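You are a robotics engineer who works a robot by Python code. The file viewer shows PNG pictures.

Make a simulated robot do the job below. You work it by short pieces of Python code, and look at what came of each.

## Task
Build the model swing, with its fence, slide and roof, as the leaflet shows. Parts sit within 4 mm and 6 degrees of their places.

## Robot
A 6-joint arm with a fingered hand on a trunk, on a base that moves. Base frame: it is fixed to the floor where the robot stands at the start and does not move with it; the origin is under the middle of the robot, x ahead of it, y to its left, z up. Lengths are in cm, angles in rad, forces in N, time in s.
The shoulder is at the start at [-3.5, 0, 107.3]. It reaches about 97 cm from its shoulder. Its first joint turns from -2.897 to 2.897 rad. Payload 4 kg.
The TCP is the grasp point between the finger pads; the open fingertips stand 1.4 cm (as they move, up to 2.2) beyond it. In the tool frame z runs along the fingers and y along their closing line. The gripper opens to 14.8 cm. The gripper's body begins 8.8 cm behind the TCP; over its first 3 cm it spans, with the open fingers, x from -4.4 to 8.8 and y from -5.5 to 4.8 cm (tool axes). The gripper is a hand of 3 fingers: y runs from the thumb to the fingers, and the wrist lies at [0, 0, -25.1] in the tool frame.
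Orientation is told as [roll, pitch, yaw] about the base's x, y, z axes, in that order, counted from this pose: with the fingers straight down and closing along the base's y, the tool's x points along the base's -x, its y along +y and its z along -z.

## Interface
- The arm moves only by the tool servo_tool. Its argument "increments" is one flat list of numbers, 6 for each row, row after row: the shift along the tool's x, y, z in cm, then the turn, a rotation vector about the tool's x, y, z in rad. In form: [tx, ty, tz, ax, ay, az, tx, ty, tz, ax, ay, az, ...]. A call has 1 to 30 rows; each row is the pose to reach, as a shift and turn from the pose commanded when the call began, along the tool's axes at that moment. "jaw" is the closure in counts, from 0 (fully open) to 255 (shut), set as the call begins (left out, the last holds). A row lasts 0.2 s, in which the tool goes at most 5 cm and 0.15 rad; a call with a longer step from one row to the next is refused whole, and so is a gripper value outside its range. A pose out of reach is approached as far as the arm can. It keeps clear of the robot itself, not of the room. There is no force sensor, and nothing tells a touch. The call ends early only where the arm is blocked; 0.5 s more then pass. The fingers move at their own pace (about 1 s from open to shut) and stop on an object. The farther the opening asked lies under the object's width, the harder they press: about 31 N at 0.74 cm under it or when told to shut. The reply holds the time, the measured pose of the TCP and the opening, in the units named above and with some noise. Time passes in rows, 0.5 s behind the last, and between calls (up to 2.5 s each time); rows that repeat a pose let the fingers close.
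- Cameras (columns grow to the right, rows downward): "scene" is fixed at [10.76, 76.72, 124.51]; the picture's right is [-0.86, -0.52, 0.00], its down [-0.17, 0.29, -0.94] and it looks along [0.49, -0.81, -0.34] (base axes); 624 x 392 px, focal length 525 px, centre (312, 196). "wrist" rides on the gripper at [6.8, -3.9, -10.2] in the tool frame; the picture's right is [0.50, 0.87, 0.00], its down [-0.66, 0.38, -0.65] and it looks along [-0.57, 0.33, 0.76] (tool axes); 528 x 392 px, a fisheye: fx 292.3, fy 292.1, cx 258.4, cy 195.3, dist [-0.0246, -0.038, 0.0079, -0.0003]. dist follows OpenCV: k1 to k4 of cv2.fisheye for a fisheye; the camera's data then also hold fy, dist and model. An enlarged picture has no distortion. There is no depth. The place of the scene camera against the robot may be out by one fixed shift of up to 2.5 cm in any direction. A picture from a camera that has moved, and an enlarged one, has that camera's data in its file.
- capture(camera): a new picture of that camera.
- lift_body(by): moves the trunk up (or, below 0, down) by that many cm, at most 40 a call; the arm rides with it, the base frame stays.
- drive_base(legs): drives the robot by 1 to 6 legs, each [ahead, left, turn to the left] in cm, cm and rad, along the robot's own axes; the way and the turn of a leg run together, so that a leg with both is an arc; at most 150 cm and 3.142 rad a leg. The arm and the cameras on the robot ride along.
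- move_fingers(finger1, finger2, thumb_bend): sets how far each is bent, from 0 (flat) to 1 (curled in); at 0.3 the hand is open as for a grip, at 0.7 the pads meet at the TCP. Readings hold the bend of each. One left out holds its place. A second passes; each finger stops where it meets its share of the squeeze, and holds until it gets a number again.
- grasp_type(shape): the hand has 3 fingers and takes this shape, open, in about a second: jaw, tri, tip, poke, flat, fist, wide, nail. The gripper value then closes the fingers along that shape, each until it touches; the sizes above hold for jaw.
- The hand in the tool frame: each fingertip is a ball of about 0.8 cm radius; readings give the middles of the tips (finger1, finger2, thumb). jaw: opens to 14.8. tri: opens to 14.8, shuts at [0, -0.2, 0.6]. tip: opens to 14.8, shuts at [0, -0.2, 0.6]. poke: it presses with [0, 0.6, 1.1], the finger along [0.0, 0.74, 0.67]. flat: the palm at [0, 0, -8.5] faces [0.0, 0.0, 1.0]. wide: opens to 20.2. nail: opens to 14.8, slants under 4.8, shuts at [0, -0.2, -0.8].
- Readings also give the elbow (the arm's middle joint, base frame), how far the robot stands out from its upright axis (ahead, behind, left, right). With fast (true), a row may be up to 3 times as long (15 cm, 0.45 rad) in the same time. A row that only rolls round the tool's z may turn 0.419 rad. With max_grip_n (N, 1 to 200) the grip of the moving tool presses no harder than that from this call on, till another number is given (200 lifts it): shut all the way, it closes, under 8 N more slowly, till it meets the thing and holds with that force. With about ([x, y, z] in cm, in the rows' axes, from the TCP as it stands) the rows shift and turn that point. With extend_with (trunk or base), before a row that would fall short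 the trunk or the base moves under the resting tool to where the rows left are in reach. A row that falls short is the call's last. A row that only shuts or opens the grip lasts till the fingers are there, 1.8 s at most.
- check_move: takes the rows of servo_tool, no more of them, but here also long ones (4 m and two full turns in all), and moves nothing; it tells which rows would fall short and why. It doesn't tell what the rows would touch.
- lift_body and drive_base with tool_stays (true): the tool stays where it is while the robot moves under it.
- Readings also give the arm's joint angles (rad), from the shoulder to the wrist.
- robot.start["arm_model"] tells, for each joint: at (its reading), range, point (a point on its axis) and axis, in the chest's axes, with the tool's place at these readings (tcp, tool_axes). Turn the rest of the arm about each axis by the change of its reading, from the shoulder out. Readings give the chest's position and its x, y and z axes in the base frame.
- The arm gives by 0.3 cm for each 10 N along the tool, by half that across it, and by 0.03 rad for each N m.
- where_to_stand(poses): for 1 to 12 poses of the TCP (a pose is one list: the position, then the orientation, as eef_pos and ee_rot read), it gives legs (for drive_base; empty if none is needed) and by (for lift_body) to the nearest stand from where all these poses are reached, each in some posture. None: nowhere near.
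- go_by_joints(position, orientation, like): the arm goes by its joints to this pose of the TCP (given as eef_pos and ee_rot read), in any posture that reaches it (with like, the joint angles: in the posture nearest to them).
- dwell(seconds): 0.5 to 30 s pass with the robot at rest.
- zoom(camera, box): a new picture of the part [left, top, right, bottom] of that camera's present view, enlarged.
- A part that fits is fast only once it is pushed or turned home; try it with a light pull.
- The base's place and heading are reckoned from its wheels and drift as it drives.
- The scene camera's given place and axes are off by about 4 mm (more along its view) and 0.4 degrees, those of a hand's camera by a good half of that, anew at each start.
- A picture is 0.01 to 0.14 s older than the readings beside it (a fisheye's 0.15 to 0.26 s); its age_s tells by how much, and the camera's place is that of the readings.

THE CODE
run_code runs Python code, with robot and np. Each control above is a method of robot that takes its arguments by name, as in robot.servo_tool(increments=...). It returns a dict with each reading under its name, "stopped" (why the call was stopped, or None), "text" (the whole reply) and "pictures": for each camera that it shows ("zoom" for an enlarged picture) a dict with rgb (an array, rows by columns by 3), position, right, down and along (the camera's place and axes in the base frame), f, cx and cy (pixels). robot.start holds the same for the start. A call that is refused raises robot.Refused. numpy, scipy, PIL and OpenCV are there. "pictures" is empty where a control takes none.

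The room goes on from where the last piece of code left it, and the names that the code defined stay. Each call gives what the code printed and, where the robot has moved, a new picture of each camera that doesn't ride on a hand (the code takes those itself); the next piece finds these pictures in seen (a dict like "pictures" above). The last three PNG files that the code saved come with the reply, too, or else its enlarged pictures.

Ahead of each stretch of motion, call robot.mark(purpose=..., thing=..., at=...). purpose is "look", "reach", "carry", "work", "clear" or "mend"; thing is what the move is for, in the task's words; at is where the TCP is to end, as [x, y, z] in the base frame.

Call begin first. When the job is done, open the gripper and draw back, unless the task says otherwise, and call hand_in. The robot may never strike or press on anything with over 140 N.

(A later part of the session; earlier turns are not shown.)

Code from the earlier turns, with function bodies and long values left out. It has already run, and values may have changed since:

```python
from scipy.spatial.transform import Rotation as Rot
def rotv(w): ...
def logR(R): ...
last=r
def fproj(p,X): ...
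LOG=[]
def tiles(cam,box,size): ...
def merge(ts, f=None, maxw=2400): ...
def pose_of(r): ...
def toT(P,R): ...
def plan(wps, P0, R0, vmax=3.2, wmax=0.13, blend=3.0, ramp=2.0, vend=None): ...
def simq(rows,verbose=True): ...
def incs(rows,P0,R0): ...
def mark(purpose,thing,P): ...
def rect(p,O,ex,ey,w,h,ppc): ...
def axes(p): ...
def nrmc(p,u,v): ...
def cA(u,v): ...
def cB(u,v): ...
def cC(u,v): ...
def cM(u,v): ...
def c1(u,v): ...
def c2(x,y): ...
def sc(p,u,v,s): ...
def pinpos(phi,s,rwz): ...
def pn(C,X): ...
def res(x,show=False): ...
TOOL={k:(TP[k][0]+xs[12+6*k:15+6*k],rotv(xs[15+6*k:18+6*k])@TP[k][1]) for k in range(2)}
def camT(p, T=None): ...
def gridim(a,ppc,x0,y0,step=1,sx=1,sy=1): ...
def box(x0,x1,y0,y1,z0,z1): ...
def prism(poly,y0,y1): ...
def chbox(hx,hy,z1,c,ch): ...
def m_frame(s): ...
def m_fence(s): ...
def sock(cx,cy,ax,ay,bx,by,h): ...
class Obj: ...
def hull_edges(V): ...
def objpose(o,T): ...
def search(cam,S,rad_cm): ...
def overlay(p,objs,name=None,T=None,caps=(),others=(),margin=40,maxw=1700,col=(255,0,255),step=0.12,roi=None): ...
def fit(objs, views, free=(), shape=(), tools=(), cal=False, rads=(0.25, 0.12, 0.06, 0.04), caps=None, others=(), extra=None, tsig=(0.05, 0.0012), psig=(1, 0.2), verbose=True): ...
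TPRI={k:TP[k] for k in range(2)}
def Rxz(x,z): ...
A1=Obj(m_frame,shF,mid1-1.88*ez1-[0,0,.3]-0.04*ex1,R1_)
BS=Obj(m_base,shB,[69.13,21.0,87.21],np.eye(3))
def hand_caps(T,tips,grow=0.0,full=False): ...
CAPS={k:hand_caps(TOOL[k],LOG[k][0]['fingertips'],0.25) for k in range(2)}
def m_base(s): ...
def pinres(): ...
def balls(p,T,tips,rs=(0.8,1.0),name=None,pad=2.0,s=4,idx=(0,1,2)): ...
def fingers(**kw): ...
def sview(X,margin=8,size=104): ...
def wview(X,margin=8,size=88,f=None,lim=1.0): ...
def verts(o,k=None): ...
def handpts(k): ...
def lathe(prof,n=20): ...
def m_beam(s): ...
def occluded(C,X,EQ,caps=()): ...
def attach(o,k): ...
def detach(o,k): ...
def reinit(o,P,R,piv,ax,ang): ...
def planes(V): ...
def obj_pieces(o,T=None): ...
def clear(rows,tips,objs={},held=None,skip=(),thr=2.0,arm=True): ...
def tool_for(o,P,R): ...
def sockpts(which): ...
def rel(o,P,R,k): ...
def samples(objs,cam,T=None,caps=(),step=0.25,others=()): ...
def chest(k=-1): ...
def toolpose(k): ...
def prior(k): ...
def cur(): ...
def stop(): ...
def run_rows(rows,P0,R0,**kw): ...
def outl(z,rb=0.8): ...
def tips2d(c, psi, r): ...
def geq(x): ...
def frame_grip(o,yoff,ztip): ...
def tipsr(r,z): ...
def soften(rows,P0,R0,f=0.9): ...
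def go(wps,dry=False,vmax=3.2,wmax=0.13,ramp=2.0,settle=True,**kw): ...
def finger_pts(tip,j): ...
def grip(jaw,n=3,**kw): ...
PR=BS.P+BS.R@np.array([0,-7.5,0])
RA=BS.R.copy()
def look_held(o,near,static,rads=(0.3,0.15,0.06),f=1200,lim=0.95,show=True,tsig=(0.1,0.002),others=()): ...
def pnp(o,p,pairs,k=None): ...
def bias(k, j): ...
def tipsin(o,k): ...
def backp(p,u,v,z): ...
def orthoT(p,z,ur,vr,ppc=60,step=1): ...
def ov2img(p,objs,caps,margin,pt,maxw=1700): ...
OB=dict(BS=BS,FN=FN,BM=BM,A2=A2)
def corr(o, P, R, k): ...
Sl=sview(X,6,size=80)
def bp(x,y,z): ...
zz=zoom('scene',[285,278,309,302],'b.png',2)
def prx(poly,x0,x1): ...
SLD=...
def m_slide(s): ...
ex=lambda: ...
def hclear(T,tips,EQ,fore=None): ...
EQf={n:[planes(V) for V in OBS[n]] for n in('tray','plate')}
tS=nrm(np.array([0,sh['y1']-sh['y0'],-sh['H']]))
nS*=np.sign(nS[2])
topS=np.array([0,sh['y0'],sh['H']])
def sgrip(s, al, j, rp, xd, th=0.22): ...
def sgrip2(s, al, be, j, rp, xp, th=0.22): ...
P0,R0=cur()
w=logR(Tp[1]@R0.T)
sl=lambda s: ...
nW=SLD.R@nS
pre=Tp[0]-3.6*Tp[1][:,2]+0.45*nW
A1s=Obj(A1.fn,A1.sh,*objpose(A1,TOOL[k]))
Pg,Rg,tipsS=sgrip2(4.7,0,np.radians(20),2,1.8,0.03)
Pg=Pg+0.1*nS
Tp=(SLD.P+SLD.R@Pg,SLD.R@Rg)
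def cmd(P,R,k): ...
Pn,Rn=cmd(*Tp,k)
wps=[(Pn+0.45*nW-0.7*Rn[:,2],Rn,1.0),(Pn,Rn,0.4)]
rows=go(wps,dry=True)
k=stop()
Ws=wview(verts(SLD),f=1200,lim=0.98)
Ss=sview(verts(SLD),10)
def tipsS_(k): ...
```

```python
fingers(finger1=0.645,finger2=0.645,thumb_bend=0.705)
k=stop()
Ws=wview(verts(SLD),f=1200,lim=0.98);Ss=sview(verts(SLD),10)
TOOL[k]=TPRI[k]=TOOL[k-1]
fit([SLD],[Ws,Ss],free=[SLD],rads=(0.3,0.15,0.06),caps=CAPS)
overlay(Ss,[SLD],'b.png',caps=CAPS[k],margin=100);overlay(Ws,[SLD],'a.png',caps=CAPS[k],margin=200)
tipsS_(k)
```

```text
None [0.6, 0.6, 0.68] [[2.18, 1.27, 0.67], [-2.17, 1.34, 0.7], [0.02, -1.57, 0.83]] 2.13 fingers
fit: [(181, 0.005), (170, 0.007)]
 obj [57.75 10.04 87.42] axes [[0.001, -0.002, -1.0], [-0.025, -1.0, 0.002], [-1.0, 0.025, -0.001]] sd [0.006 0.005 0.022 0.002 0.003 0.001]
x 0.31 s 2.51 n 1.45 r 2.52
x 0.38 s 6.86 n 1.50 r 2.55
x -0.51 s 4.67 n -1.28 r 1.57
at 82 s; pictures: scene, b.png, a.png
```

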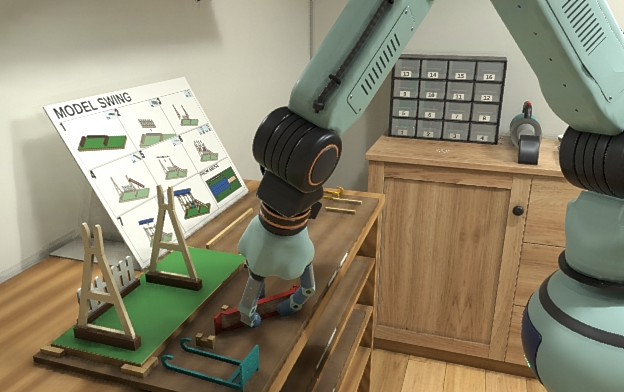

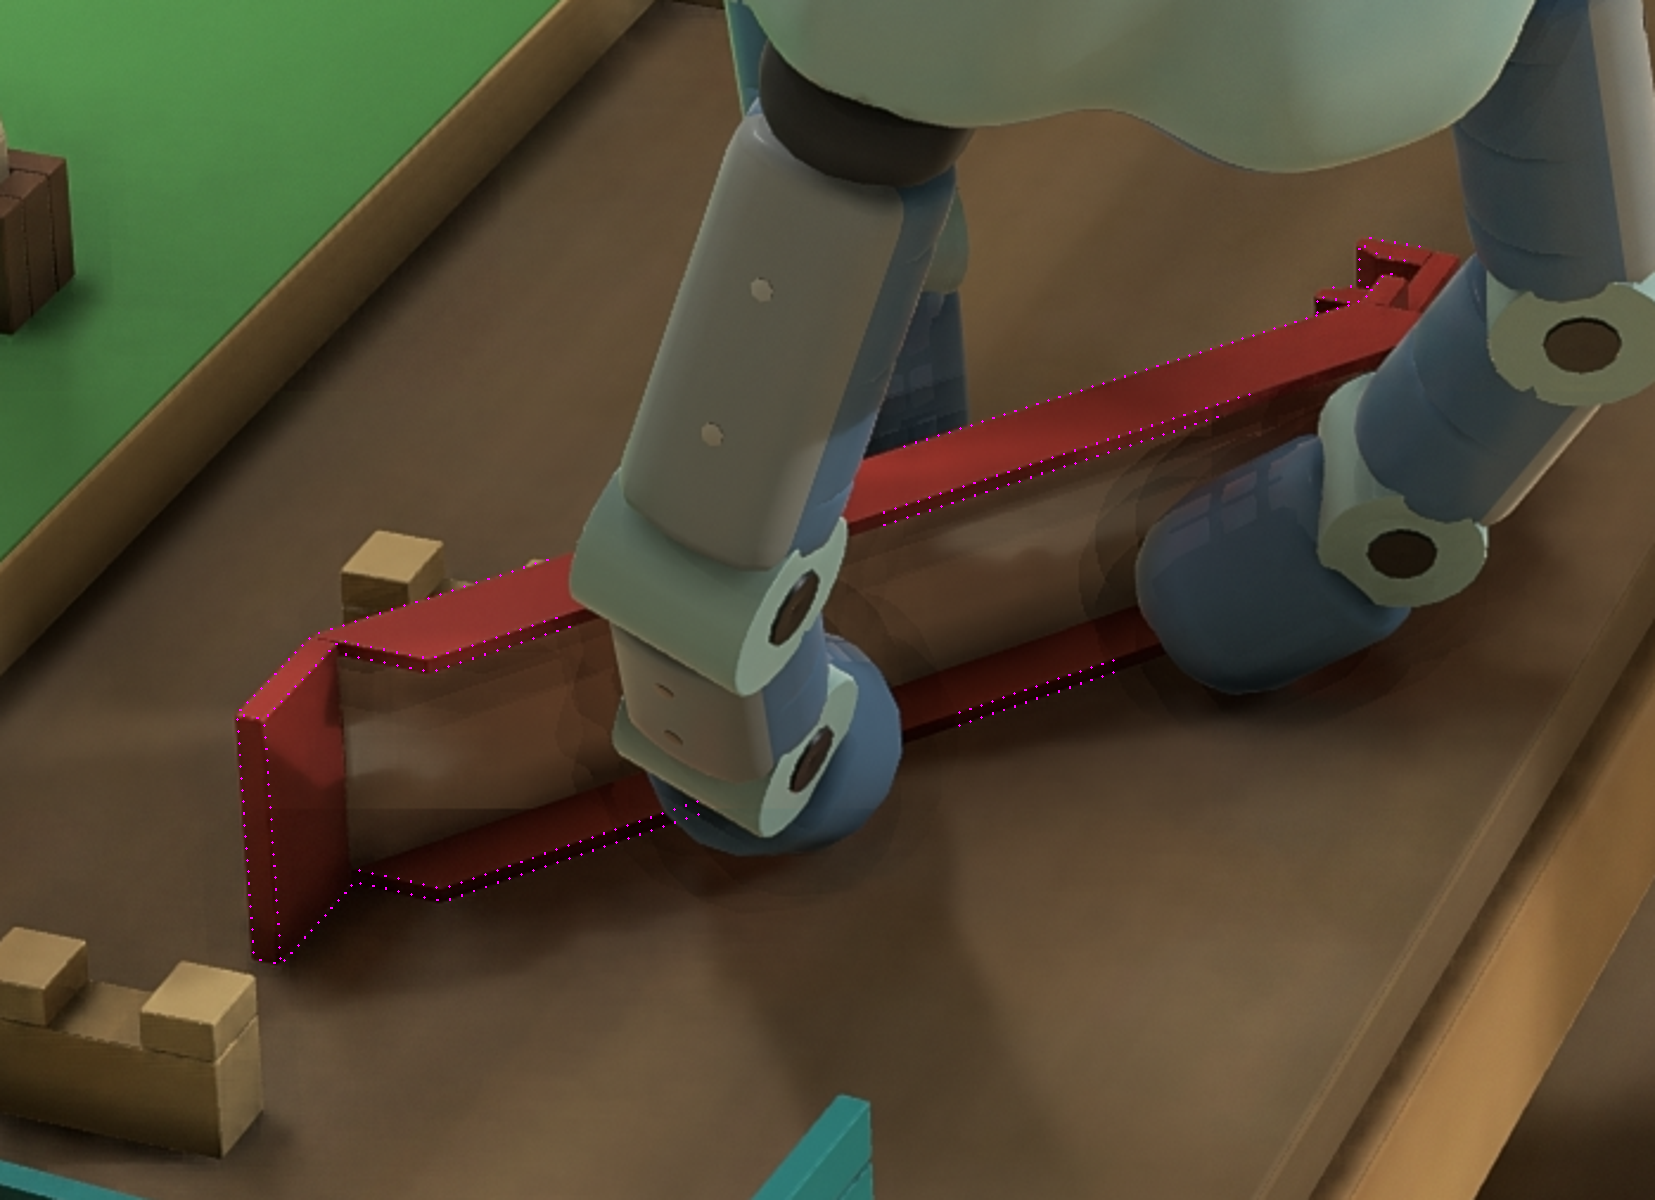

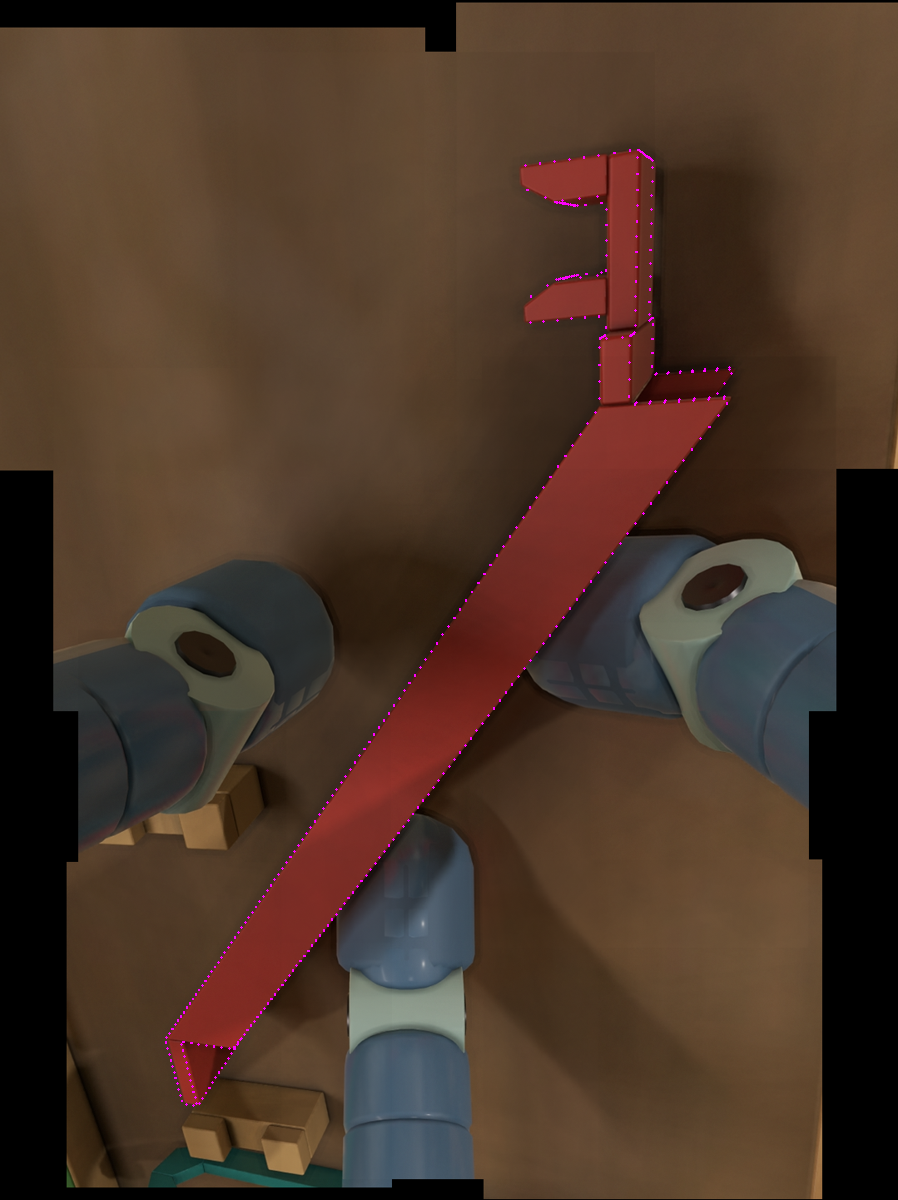

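```python
fingers(finger1=0.645,finger2=0.645,thumb_bend=0.715)
k=stop()
Ws=wview(verts(SLD),f=1200,lim=0.98);Ss=sview(verts(SLD),10)
TOOL[k]=TPRI[k]=TOOL[k-1]
fit([SLD],[Ws,Ss],free=[SLD],rads=(0.3,0.15,0.06),caps=CAPS)
overlay(Ss,[SLD],'b.png',caps=CAPS[k],margin=100);overlay(Ws,[SLD],'a.png',caps=CAPS[k],margin=200)
tipsS_(k)
```

```text
None [0.64, 0.63, 0.7] [[1.45, 0.99, 0.67], [-1.79, 1.04, 0.74], [0.04, -0.62, 0.55]] 0.79 fingers
fit: [(51, 0.004), (73, 0.006)]
 obj [57.64  9.79 88.51] axes [[0.147, -0.12, -0.982], [-0.053, -0.992, 0.113], [-0.988, 0.036, -0.152]] sd [0.014 0.014 0.033 0.004 0.005 0.001]
x -0.13 s 3.35 n 1.37 r 1.76
x -0.05 s 6.59 n 1.48 r 2.07
x -0.51 s 4.79 n -0.17 r 0.62
at 83 s; pictures: scene, b.png, a.png
```

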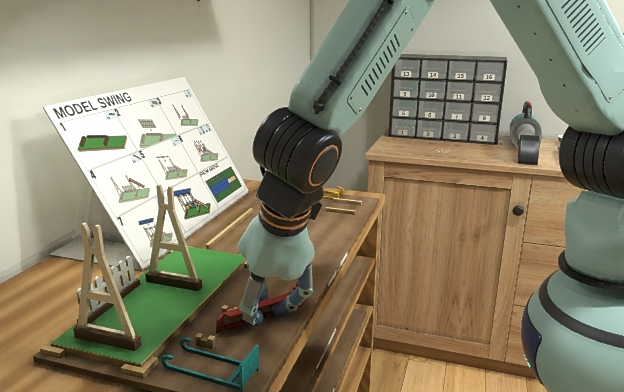

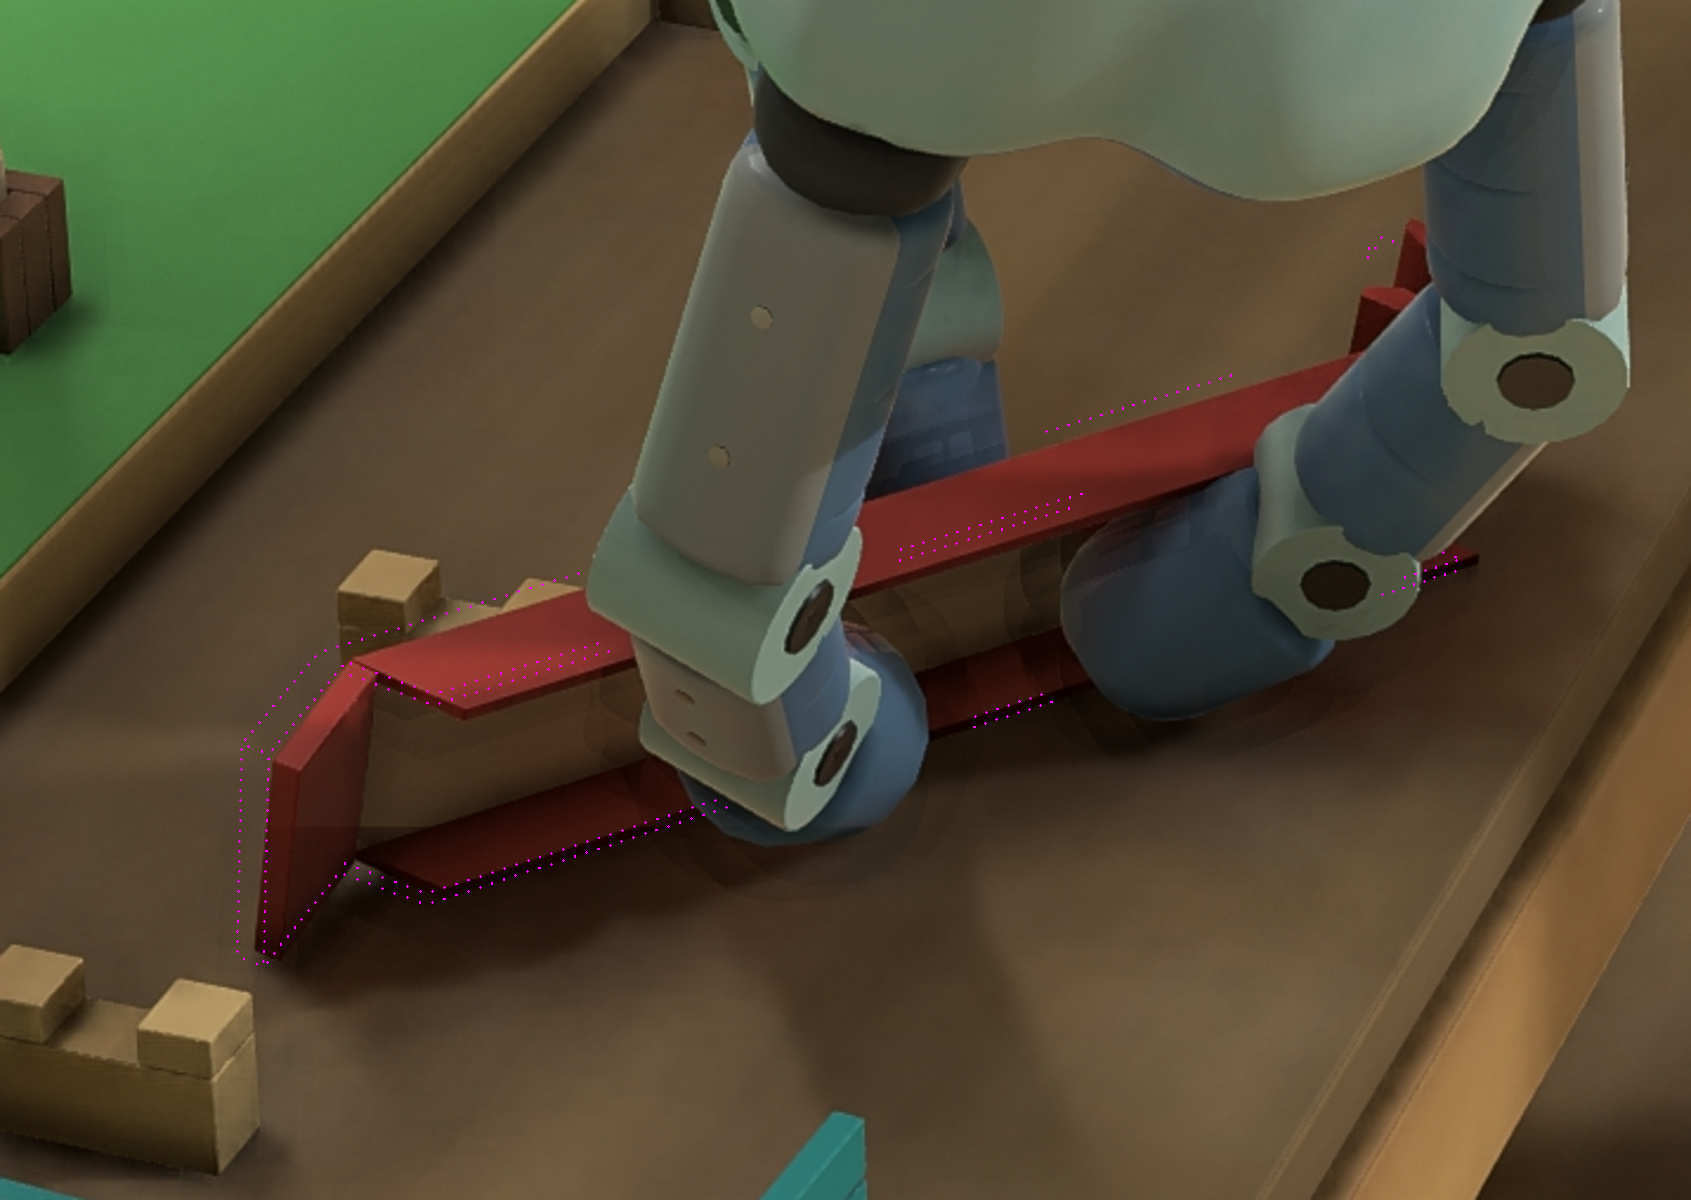

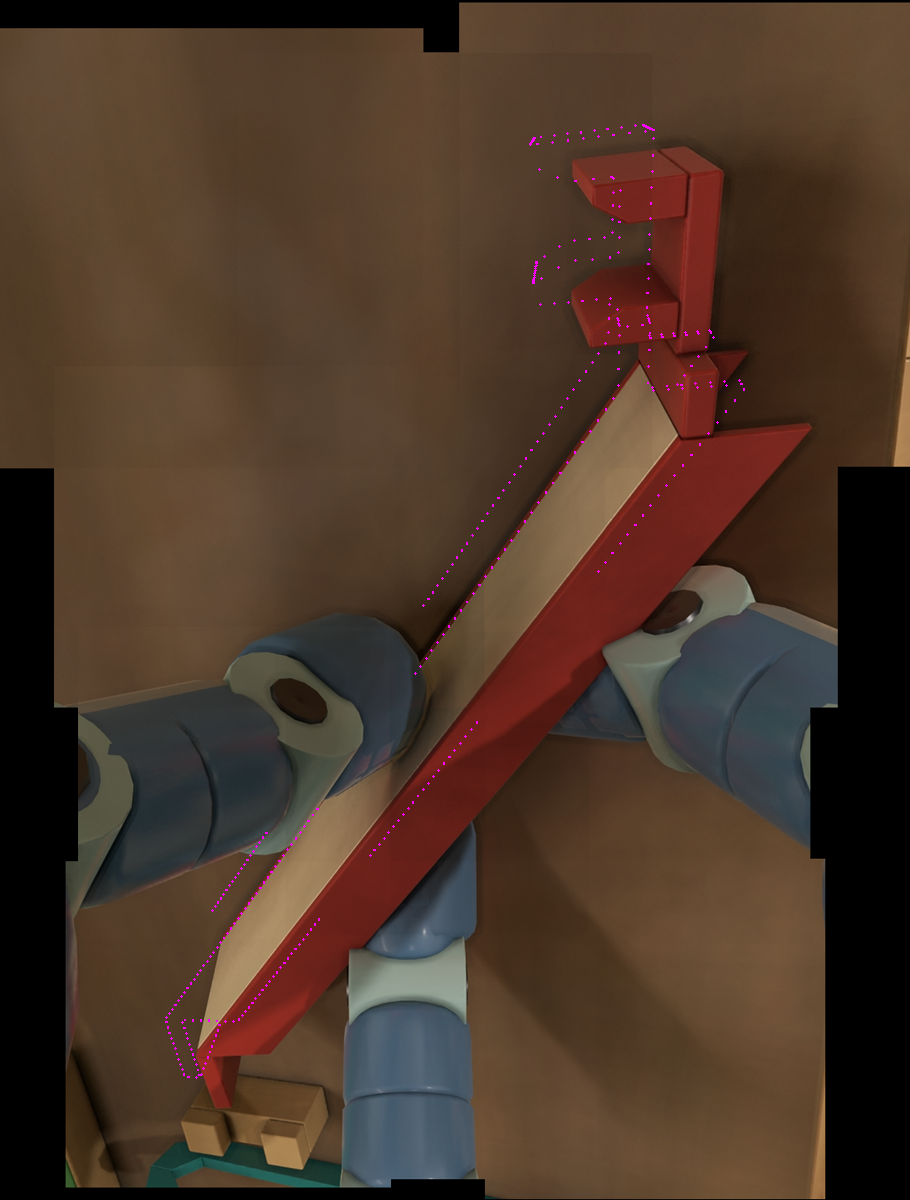

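```python
Pk=np.array([57.79,10.04,87.39]);Rk=np.array([[0,0,-1],[-0.024,-1,0],[-1,0.024,0]]).T;Rk=Rot.from_matrix(Rk).as_matrix()
piv=Pk+Rk@(topS+4.7*tS+[0.9,0,0]+0.5*nS);ax=Rk@tS
best=None
sg=1 if (rotv(ax*0.3)@(Rk@np.array([-1,0,0])))@(Rk@nS)>0 else -1
reinit(SLD,Pk,Rk,piv,ax,sg*0.3)
im=overlay(Ws,[SLD],'a.png',caps=CAPS[k],margin=200);overlay(Ss,[SLD],'b.png',caps=CAPS[k],margin=100)
fit([SLD],[Ws,Ss],free=[SLD],rads=(0.3,0.2,0.12,0.06),caps=CAPS)
overlay(Ws,[SLD],'a.png',caps=CAPS[k],margin=200);overlay(Ss,[SLD],'b.png',caps=CAPS[k],margin=100)
tipsS_(k)
```

```text
fit: [(191, 0.016), (136, 0.013)]
 obj [57.01 10.21 89.54] axes [[0.23, -0.192, -0.954], [-0.069, -0.981, 0.181], [-0.971, 0.024, -0.239]] sd [0.007 0.006 0.023 0.002 0.003 0.001]
x 0.21 s 3.42 n 0.91 r 1.76
x 0.27 s 6.65 n 1.03 r 2.07
x 0.01 s 4.86 n -0.66 r 0.62
at 83 s; pictures: a.png, b.png
```

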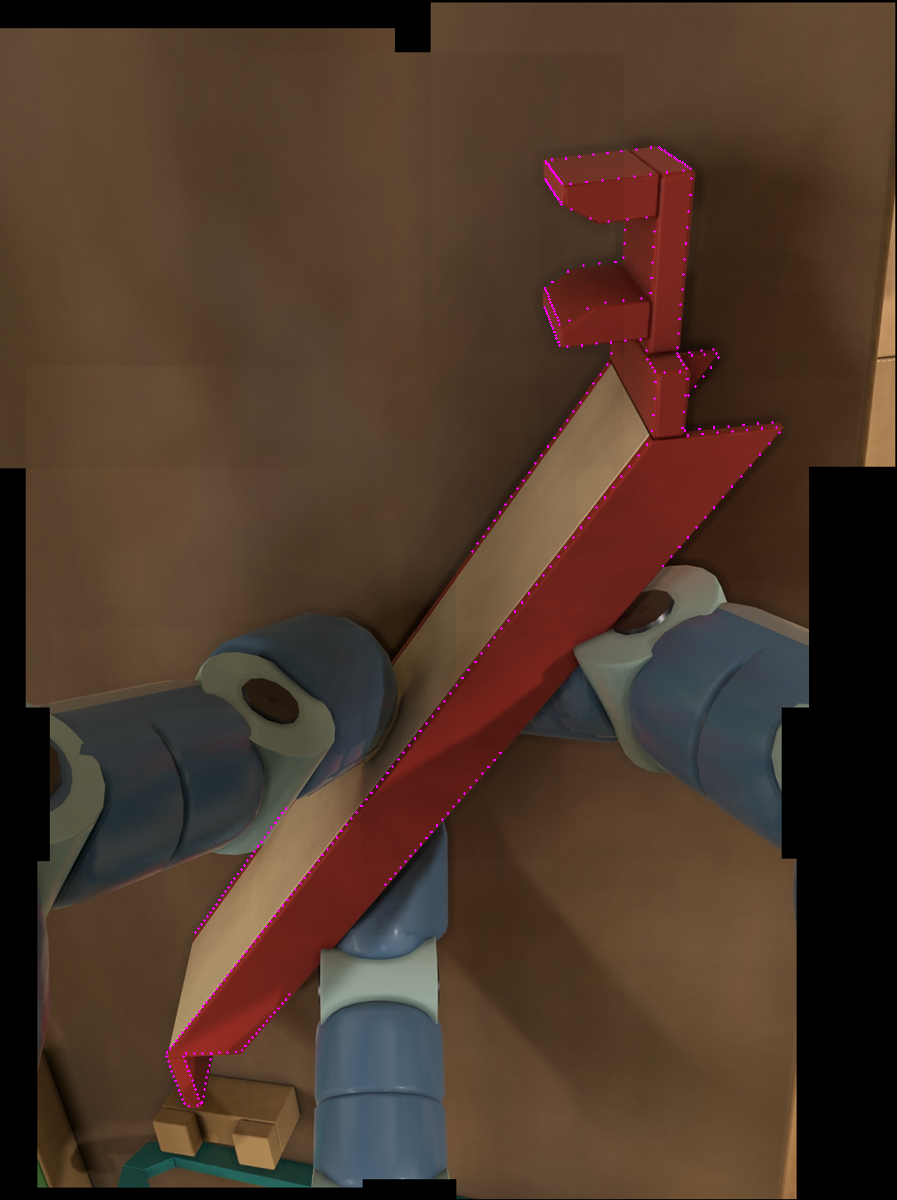

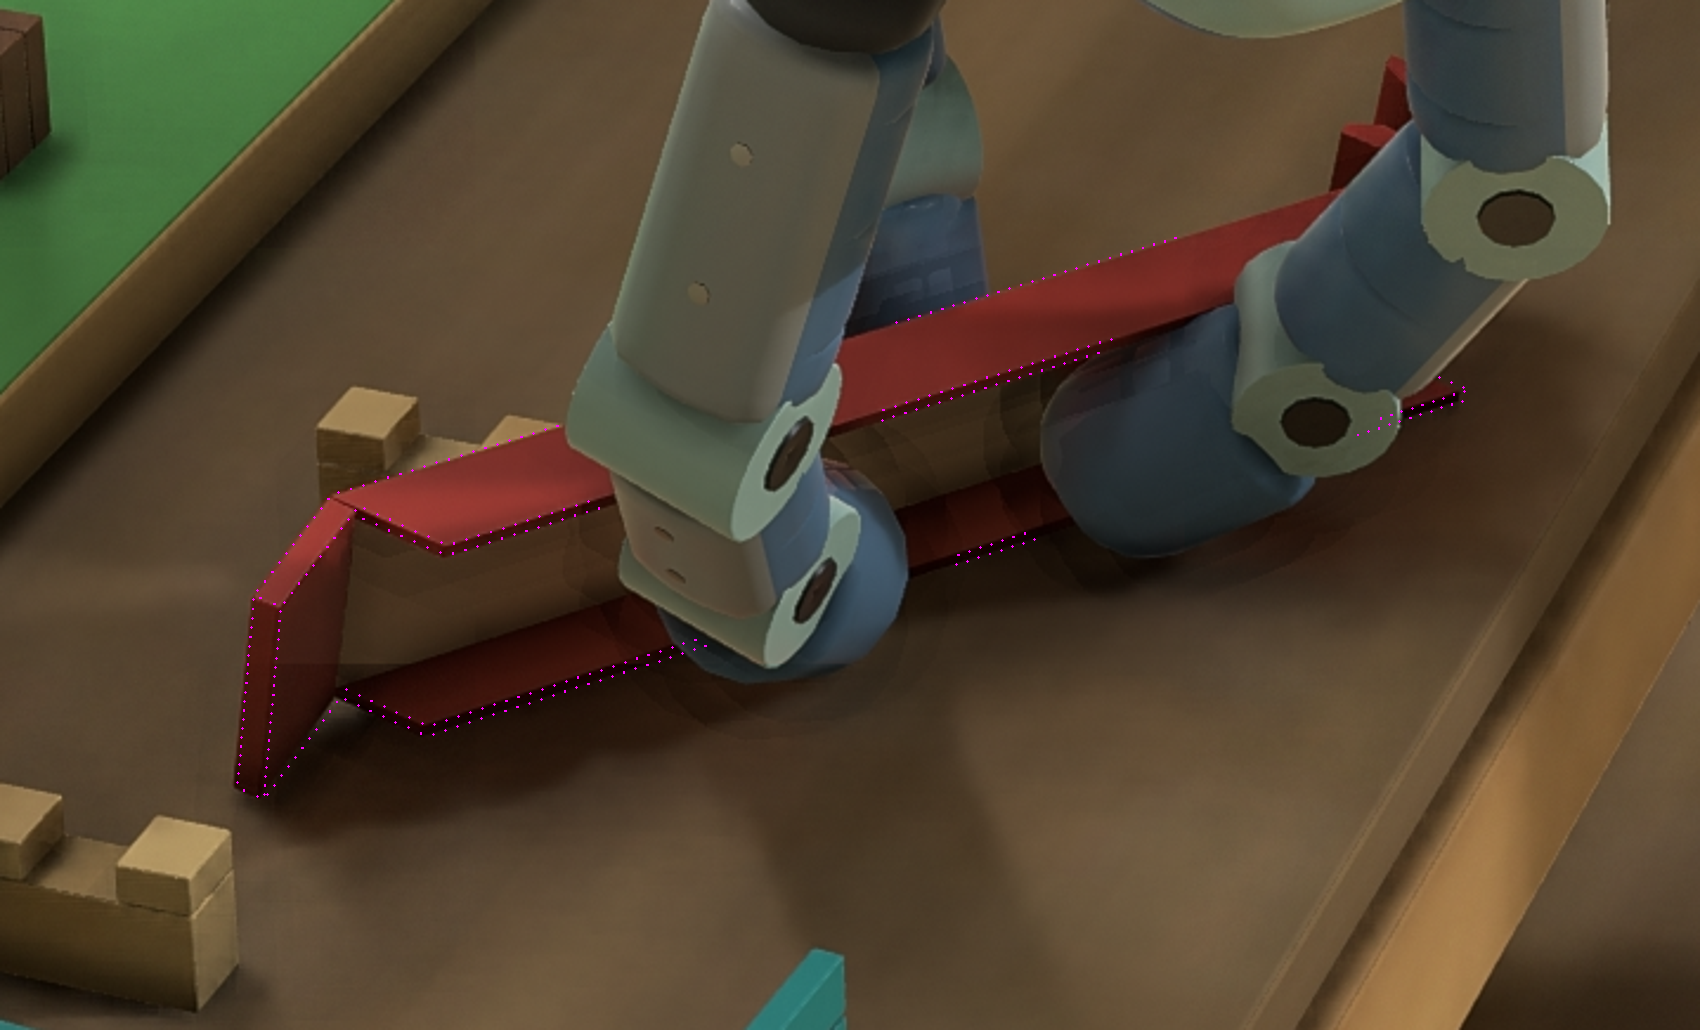

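```python
attach(SLD,k)
print(BS.sh)
EQf['A1']=[planes(V) for V in obj_pieces(A1)]
tipsH=np.array(last['fingertips'])
PS=A1.P.copy()
def slide_pose(pitch=0,roll=0,lift=0):
    # pitch: foot raised about crossbar top; roll about long axis
    piv=np.array([0,0,6.8]);Q=rotv(np.array([-pitch,0,0]))@rotv(tS*roll)
    return PS+RA@(piv-Q@piv+[0,0,lift]),RA@Q
for pt in (0,2,4,6):
  for rl in (0,5,-5):
    Tf=tool_for(SLD,*slide_pose(np.radians(pt),np.radians(rl)))
    b=hclear(Tf,tipsH,EQf);to=tipsH.copy();to[2,1]-=0.5;b2=hclear(Tf,to,EQf)
    print(pt,rl,{n:v for n,v in b.items() if v[0]<2},{n:v[0] for n,v in b2.items() if v[0]<1})
Tf=tool_for(SLD,*slide_pose());print(Tf)
for j in range(3): print([(Tf[0]+Tf[1]@p-PS).round(2) for p in finger_pts(tipsH[j],j)])
```

```text
{'pw': np.float64(6.436869970381912), 'pv0': np.float64(-19.94007320845426), 'pv1': np.float64(9.955573674713188), 'pt': 1.3, 'd': np.float64(7.499599495854159), 'ax': np.float64(4.417637935567122), 'ay': np.float64(0.6536919782106287), 'bx': np.float64(4.03038774643603), 'by': np.float64(0.2635422914309916), 'h': np.float64(1.4017577466920927), 'fx': np.float64(5.305494963718602), 'fax': np.float64(0.6189194571331564), 'fay': np.float64(5.913040766300325), 'fbx': np.float64(0.22508822554702096), 'fby': np.float64(5.532537541979527), 'fh': np.float64(0.9968528951376884)}
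0 0 {'tray': (0.65, 'palm'), 'plate': (-0.18, 'f2.0'), 'BS': (-0.23, 'f2.0'), 'A1': (1.78, 'f2.0'), 'BM': (-0.07, 'palm')} {'tray': 0.53, 'plate': -0.6, 'BS': -0.65, 'BM': -0.07}
0 5 {'tray': (-0.09, 'palm'), 'plate': (-0.56, 'f2.0'), 'BS': (-0.6, 'f2.0'), 'A1': (1.49, 'f2.0'), 'BM': (0.02, 'palm')} {'tray': -0.09, 'plate': -0.91, 'BS': -0.96, 'BM': 0.02}
0 -5 {'tray': (1.28, 'f2.0'), 'plate': (0.15, 'f2.0'), 'BS': (0.1, 'f2.0'), 'BM': (0.55, 'palm')} {'tray': 0.86, 'plate': -0.27, 'BS': -0.32, 'BM': 0.55}
2 0 {'tray': (0.83, 'palm'), 'plate': (-0.07, 'f2.0'), 'BS': (-0.12, 'f2.0'), 'A1': (1.98, 'f2.0'), 'BM': (0.16, 'palm')} {'tray': 0.63, 'plate': -0.5, 'BS': -0.55, 'BM': 0.16}
2 5 {'tray': (0.08, 'palm'), 'plate': (-0.46, 'f2.0'), 'BS': (-0.5, 'f2.0'), 'A1': (1.7, 'f2.0'), 'BM': (-0.19, 'palm')} {'tray': 0.08, 'plate': -0.82, 'BS': -0.87, 'BM': -0.19}
2 -5 {'tray': (1.4, 'f2.0'), 'plate': (0.27, 'f2.0'), 'BS': (0.22, 'f2.0'), 'BM': (0.6, 'palm')} {'tray': 0.97, 'plate': -0.16, 'BS': -0.21, 'BM': 0.6}
4 0 {'tray': (1.02, 'palm'), 'plate': (0.05, 'f2.0'), 'BS': (0.0, 'f2.0'), 'BM': (0.4, 'palm')} {'tray': 0.74, 'plate': -0.39, 'BS': -0.44, 'BM': 0.4}
4 5 {'tray': (0.25, 'palm'), 'plate': (-0.37, 'f2.0'), 'BS': (-0.39, 'f2.0'), 'A1': (1.79, 'f0.0'), 'BM': (-0.35, 'palm')} {'tray': 0.25, 'plate': -0.72, 'BS': -0.77, 'BM': -0.35}
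4 -5 {'tray': (1.53, 'f2.0'), 'plate': (0.4, 'f2.0'), 'BS': (0.35, 'f2.0'), 'BM': (0.8, 'palm')} {'plate': -0.04, 'BS': -0.09, 'BM': 0.8}
6 0 {'tray': (1.22, 'palm'), 'plate': (0.18, 'f2.0'), 'BS': (0.13, 'f2.0'), 'A1': (1.94, 'f0.0'), 'BM': (0.54, 'palm')} {'tray': 0.86, 'plate': -0.27, 'BS': -0.32, 'BM': 0.54}
6 5 {'tray': (0.43, 'palm'), 'plate': (-0.26, 'f2.0'), 'BS': (-0.27, 'f2.0'), 'A1': (1.73, 'f0.0'), 'BM': (-0.13, 'palm')} {'tray': 0.43, 'plate': -0.61, 'BS': -0.66, 'BM': -0.13}
6 -5 {'tray': (1.66, 'f2.0'), 'plate': (0.53, 'f2.0'), 'BS': (0.48, 'f2.0'), 'BM': (1.0, 'palm')} {'plate': 0.08, 'BS': 0.04}
(array([68.6530716 ,  8.33458278, 91.12094027]), array([[-0.00051668,  0.04786068,  0.99885389],
       [ 0.80895853, -0.58717188,  0.02855314],
       [ 0.58786549,  0.80804612, -0.03841393]]))
[array([-9.41, -3.96,  7.76]), array([-4.39, -3.45,  8.38]), array([-1.5 , -4.06,  6.71]), array([ 0.2 , -4.56,  5.42])]
[array([-9.41, -9.42,  3.79]), array([ -4.42, -10.32,   3.49]), array([-1.45, -8.66,  3.54]), array([ 0.27, -7.33,  3.6 ])]
[array([-9.69, -3.26,  1.05]), array([-4.62, -3.12,  0.86]), array([-1.6 , -4.04,  2.14]), array([ 0.  , -4.91,  3.33])]
at 83 s; pictures: none, as the robot has not moved
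```

```python
detach(SLD,k)
mark('mend','slide',cur()[0]+[-0.6,-0.8,0.45])
fingers(thumb_bend=0.62)
k=stop()
Ws=wview(verts(SLD),f=1200,lim=0.98,margin=14);Ss=sview(verts(SLD),14)
TOOL[k]=TPRI[k]=TOOL[k-1]
SLD.P,SLD.R=Pk.copy(),Rk.copy()
fit([SLD],[Ws,Ss],free=[SLD],rads=(0.3,0.15,0.06),caps=CAPS)
overlay(Ss,[SLD],'b.png',caps=CAPS[k],margin=100);overlay(Ws,[SLD],'a.png',caps=CAPS[k],margin=200)
tipsS_(k)
```

```text
None [0.66, 0.66, 0.62] [[1.23, 0.93, 0.51], [-1.28, 0.8, 0.66], [-0.05, -2.08, 0.53]] 1.75 fingers
fit: [(148, 0.006), (145, 0.005)]
 obj [57.63  9.69 87.42] axes [[-0.0, 0.0, -1.0], [-0.047, -0.999, -0.0], [-0.999, 0.047, 0.0]] sd [0.007 0.007 0.024 0.002 0.003 0.001]
x 0.06 s 3.64 n 1.33 r 1.54
x 0.17 s 6.15 n 1.21 r 1.51
x -0.96 s 4.98 n -1.48 r 2.08
at 84 s; pictures: scene, b.png, a.png
```

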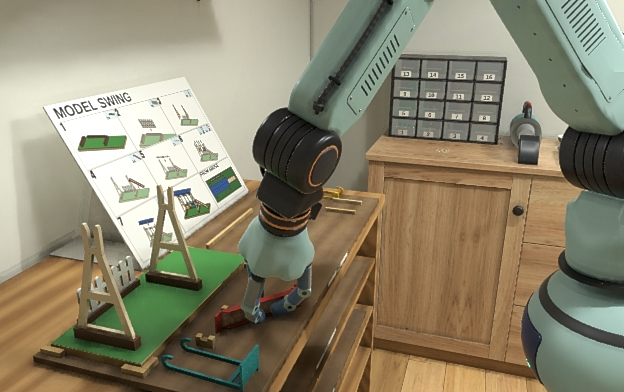

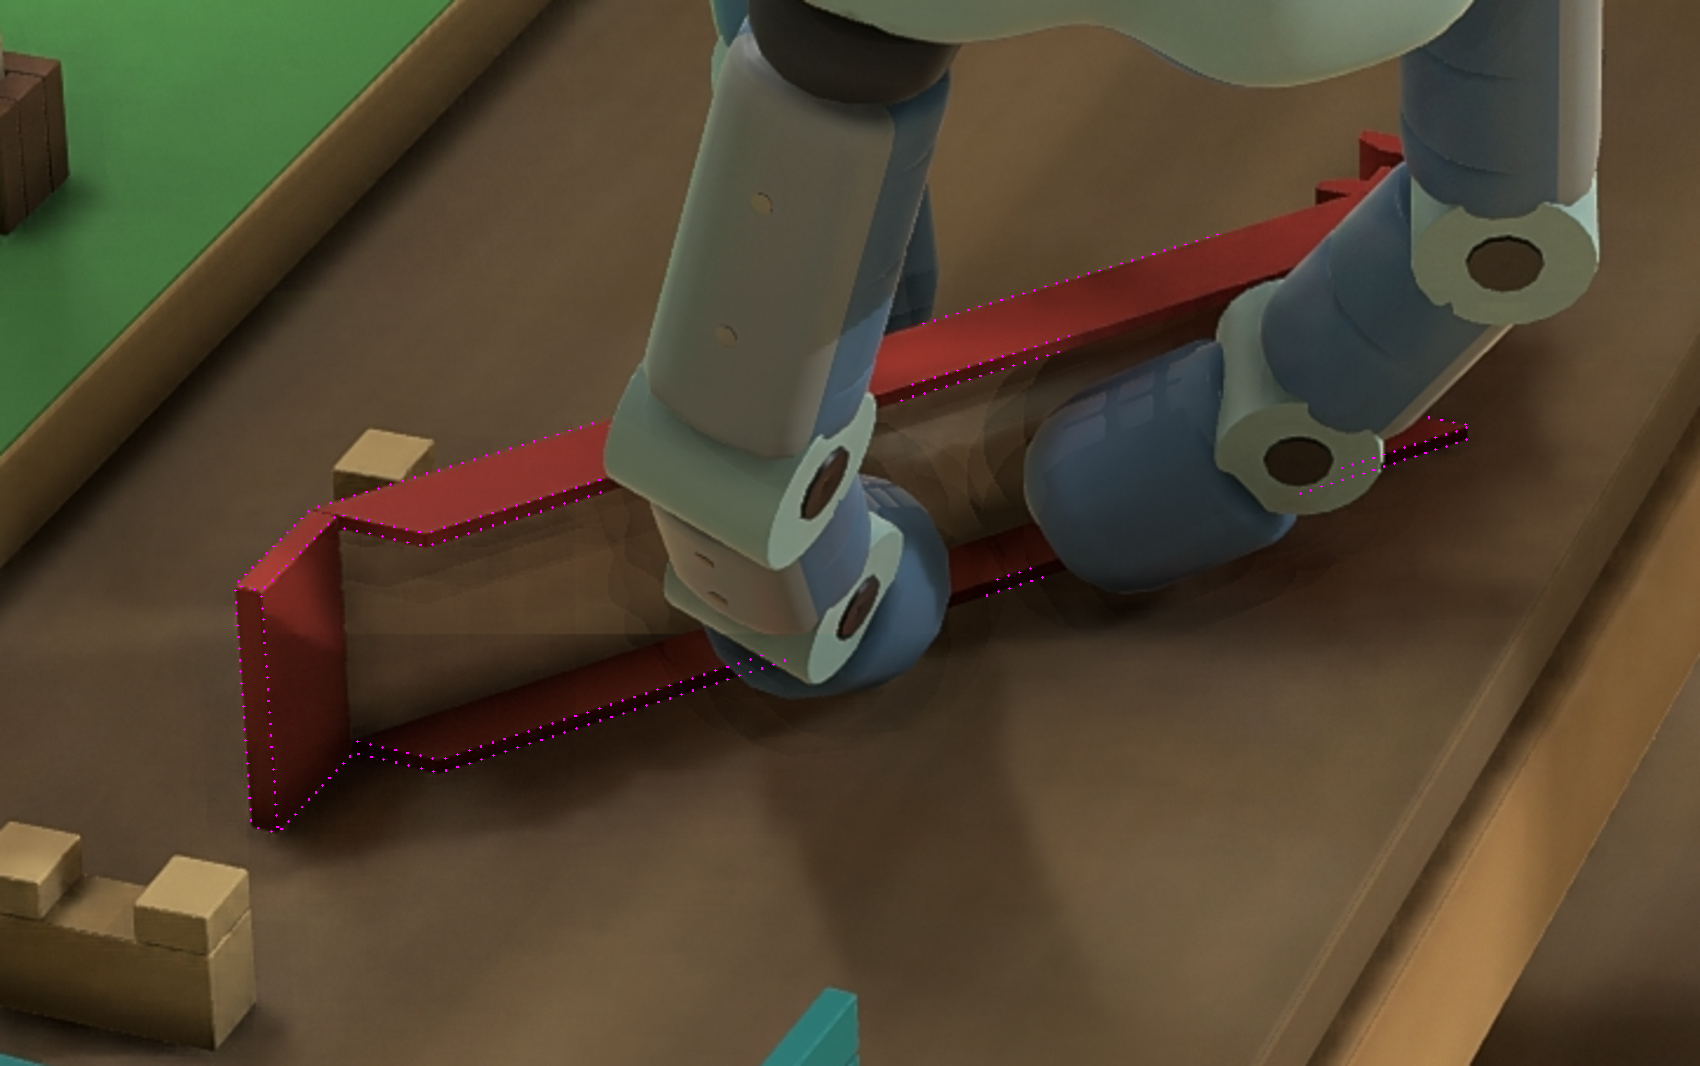

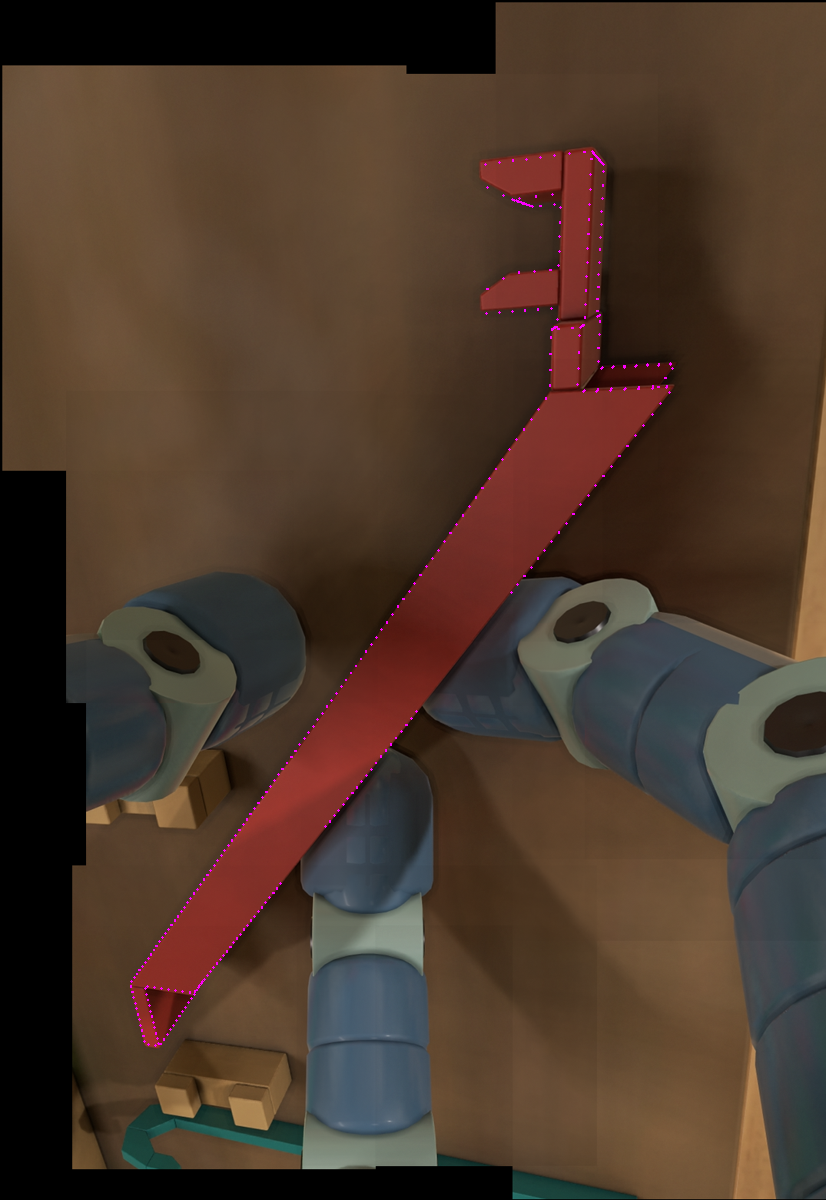

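```python
P0,R0=cur();tW=SLD.R@tS;nW=SLD.R@nS
wps=[(P0-1.15*tW+[0,0,0.1],R0,0.6),(P0-1.25*tW+[0,0,0.36]-0.2*nW,R0,0.3)]
go(wps)
k=stop()
Ws=wview(verts(SLD),f=1200,lim=0.98,margin=14);Ss=sview(verts(SLD),14)
fit([SLD],[Ws,Ss],free=[SLD],tools=[k],rads=(0.3,0.15,0.06),caps=CAPS,tsig=(0.1,0.003))
overlay(Ss,[SLD],'b.png',caps=CAPS[k],margin=100);overlay(Ws,[SLD],'a.png',caps=CAPS[k],margin=200)
tipsS_(k)
```

```text
rows 7 ikerr 0.00 margins [2.2  1.63 0.58 2.11 1.31 1.77] max dq [0.   0.01 0.02 0.01 0.01 0.  ] qend [-0.65  0.39  0.    1.98 -0.75  0.68 -1.23]
t 85.9 at [52.96 14.45 88.35] err [ 0.09 -0.05 -0.16] [ 0.    -0.     0.002] w 1.91 bend [0.66, 0.66, 0.62] chest z 107.79
fit: [(166, 0.004), (172, 0.003)]
 obj [57.71  9.59 87.3 ] axes [[-0.005, 0.005, -1.0], [-0.045, -0.999, -0.005], [-0.999, 0.045, 0.005]] sd [0.044 0.067 0.06  0.003 0.003 0.003]
 tool 43 [52.98 14.45 88.35] [ 0.03  0.   -0.01] [ 0.0004 -0.001  -0.0005]
x -0.20 s 2.46 n 1.13 r 1.54
x -0.09 s 4.97 n 1.01 r 1.51
x -1.29 s 3.82 n -1.91 r 2.33
at 86 s; pictures: scene, b.png, a.png
```

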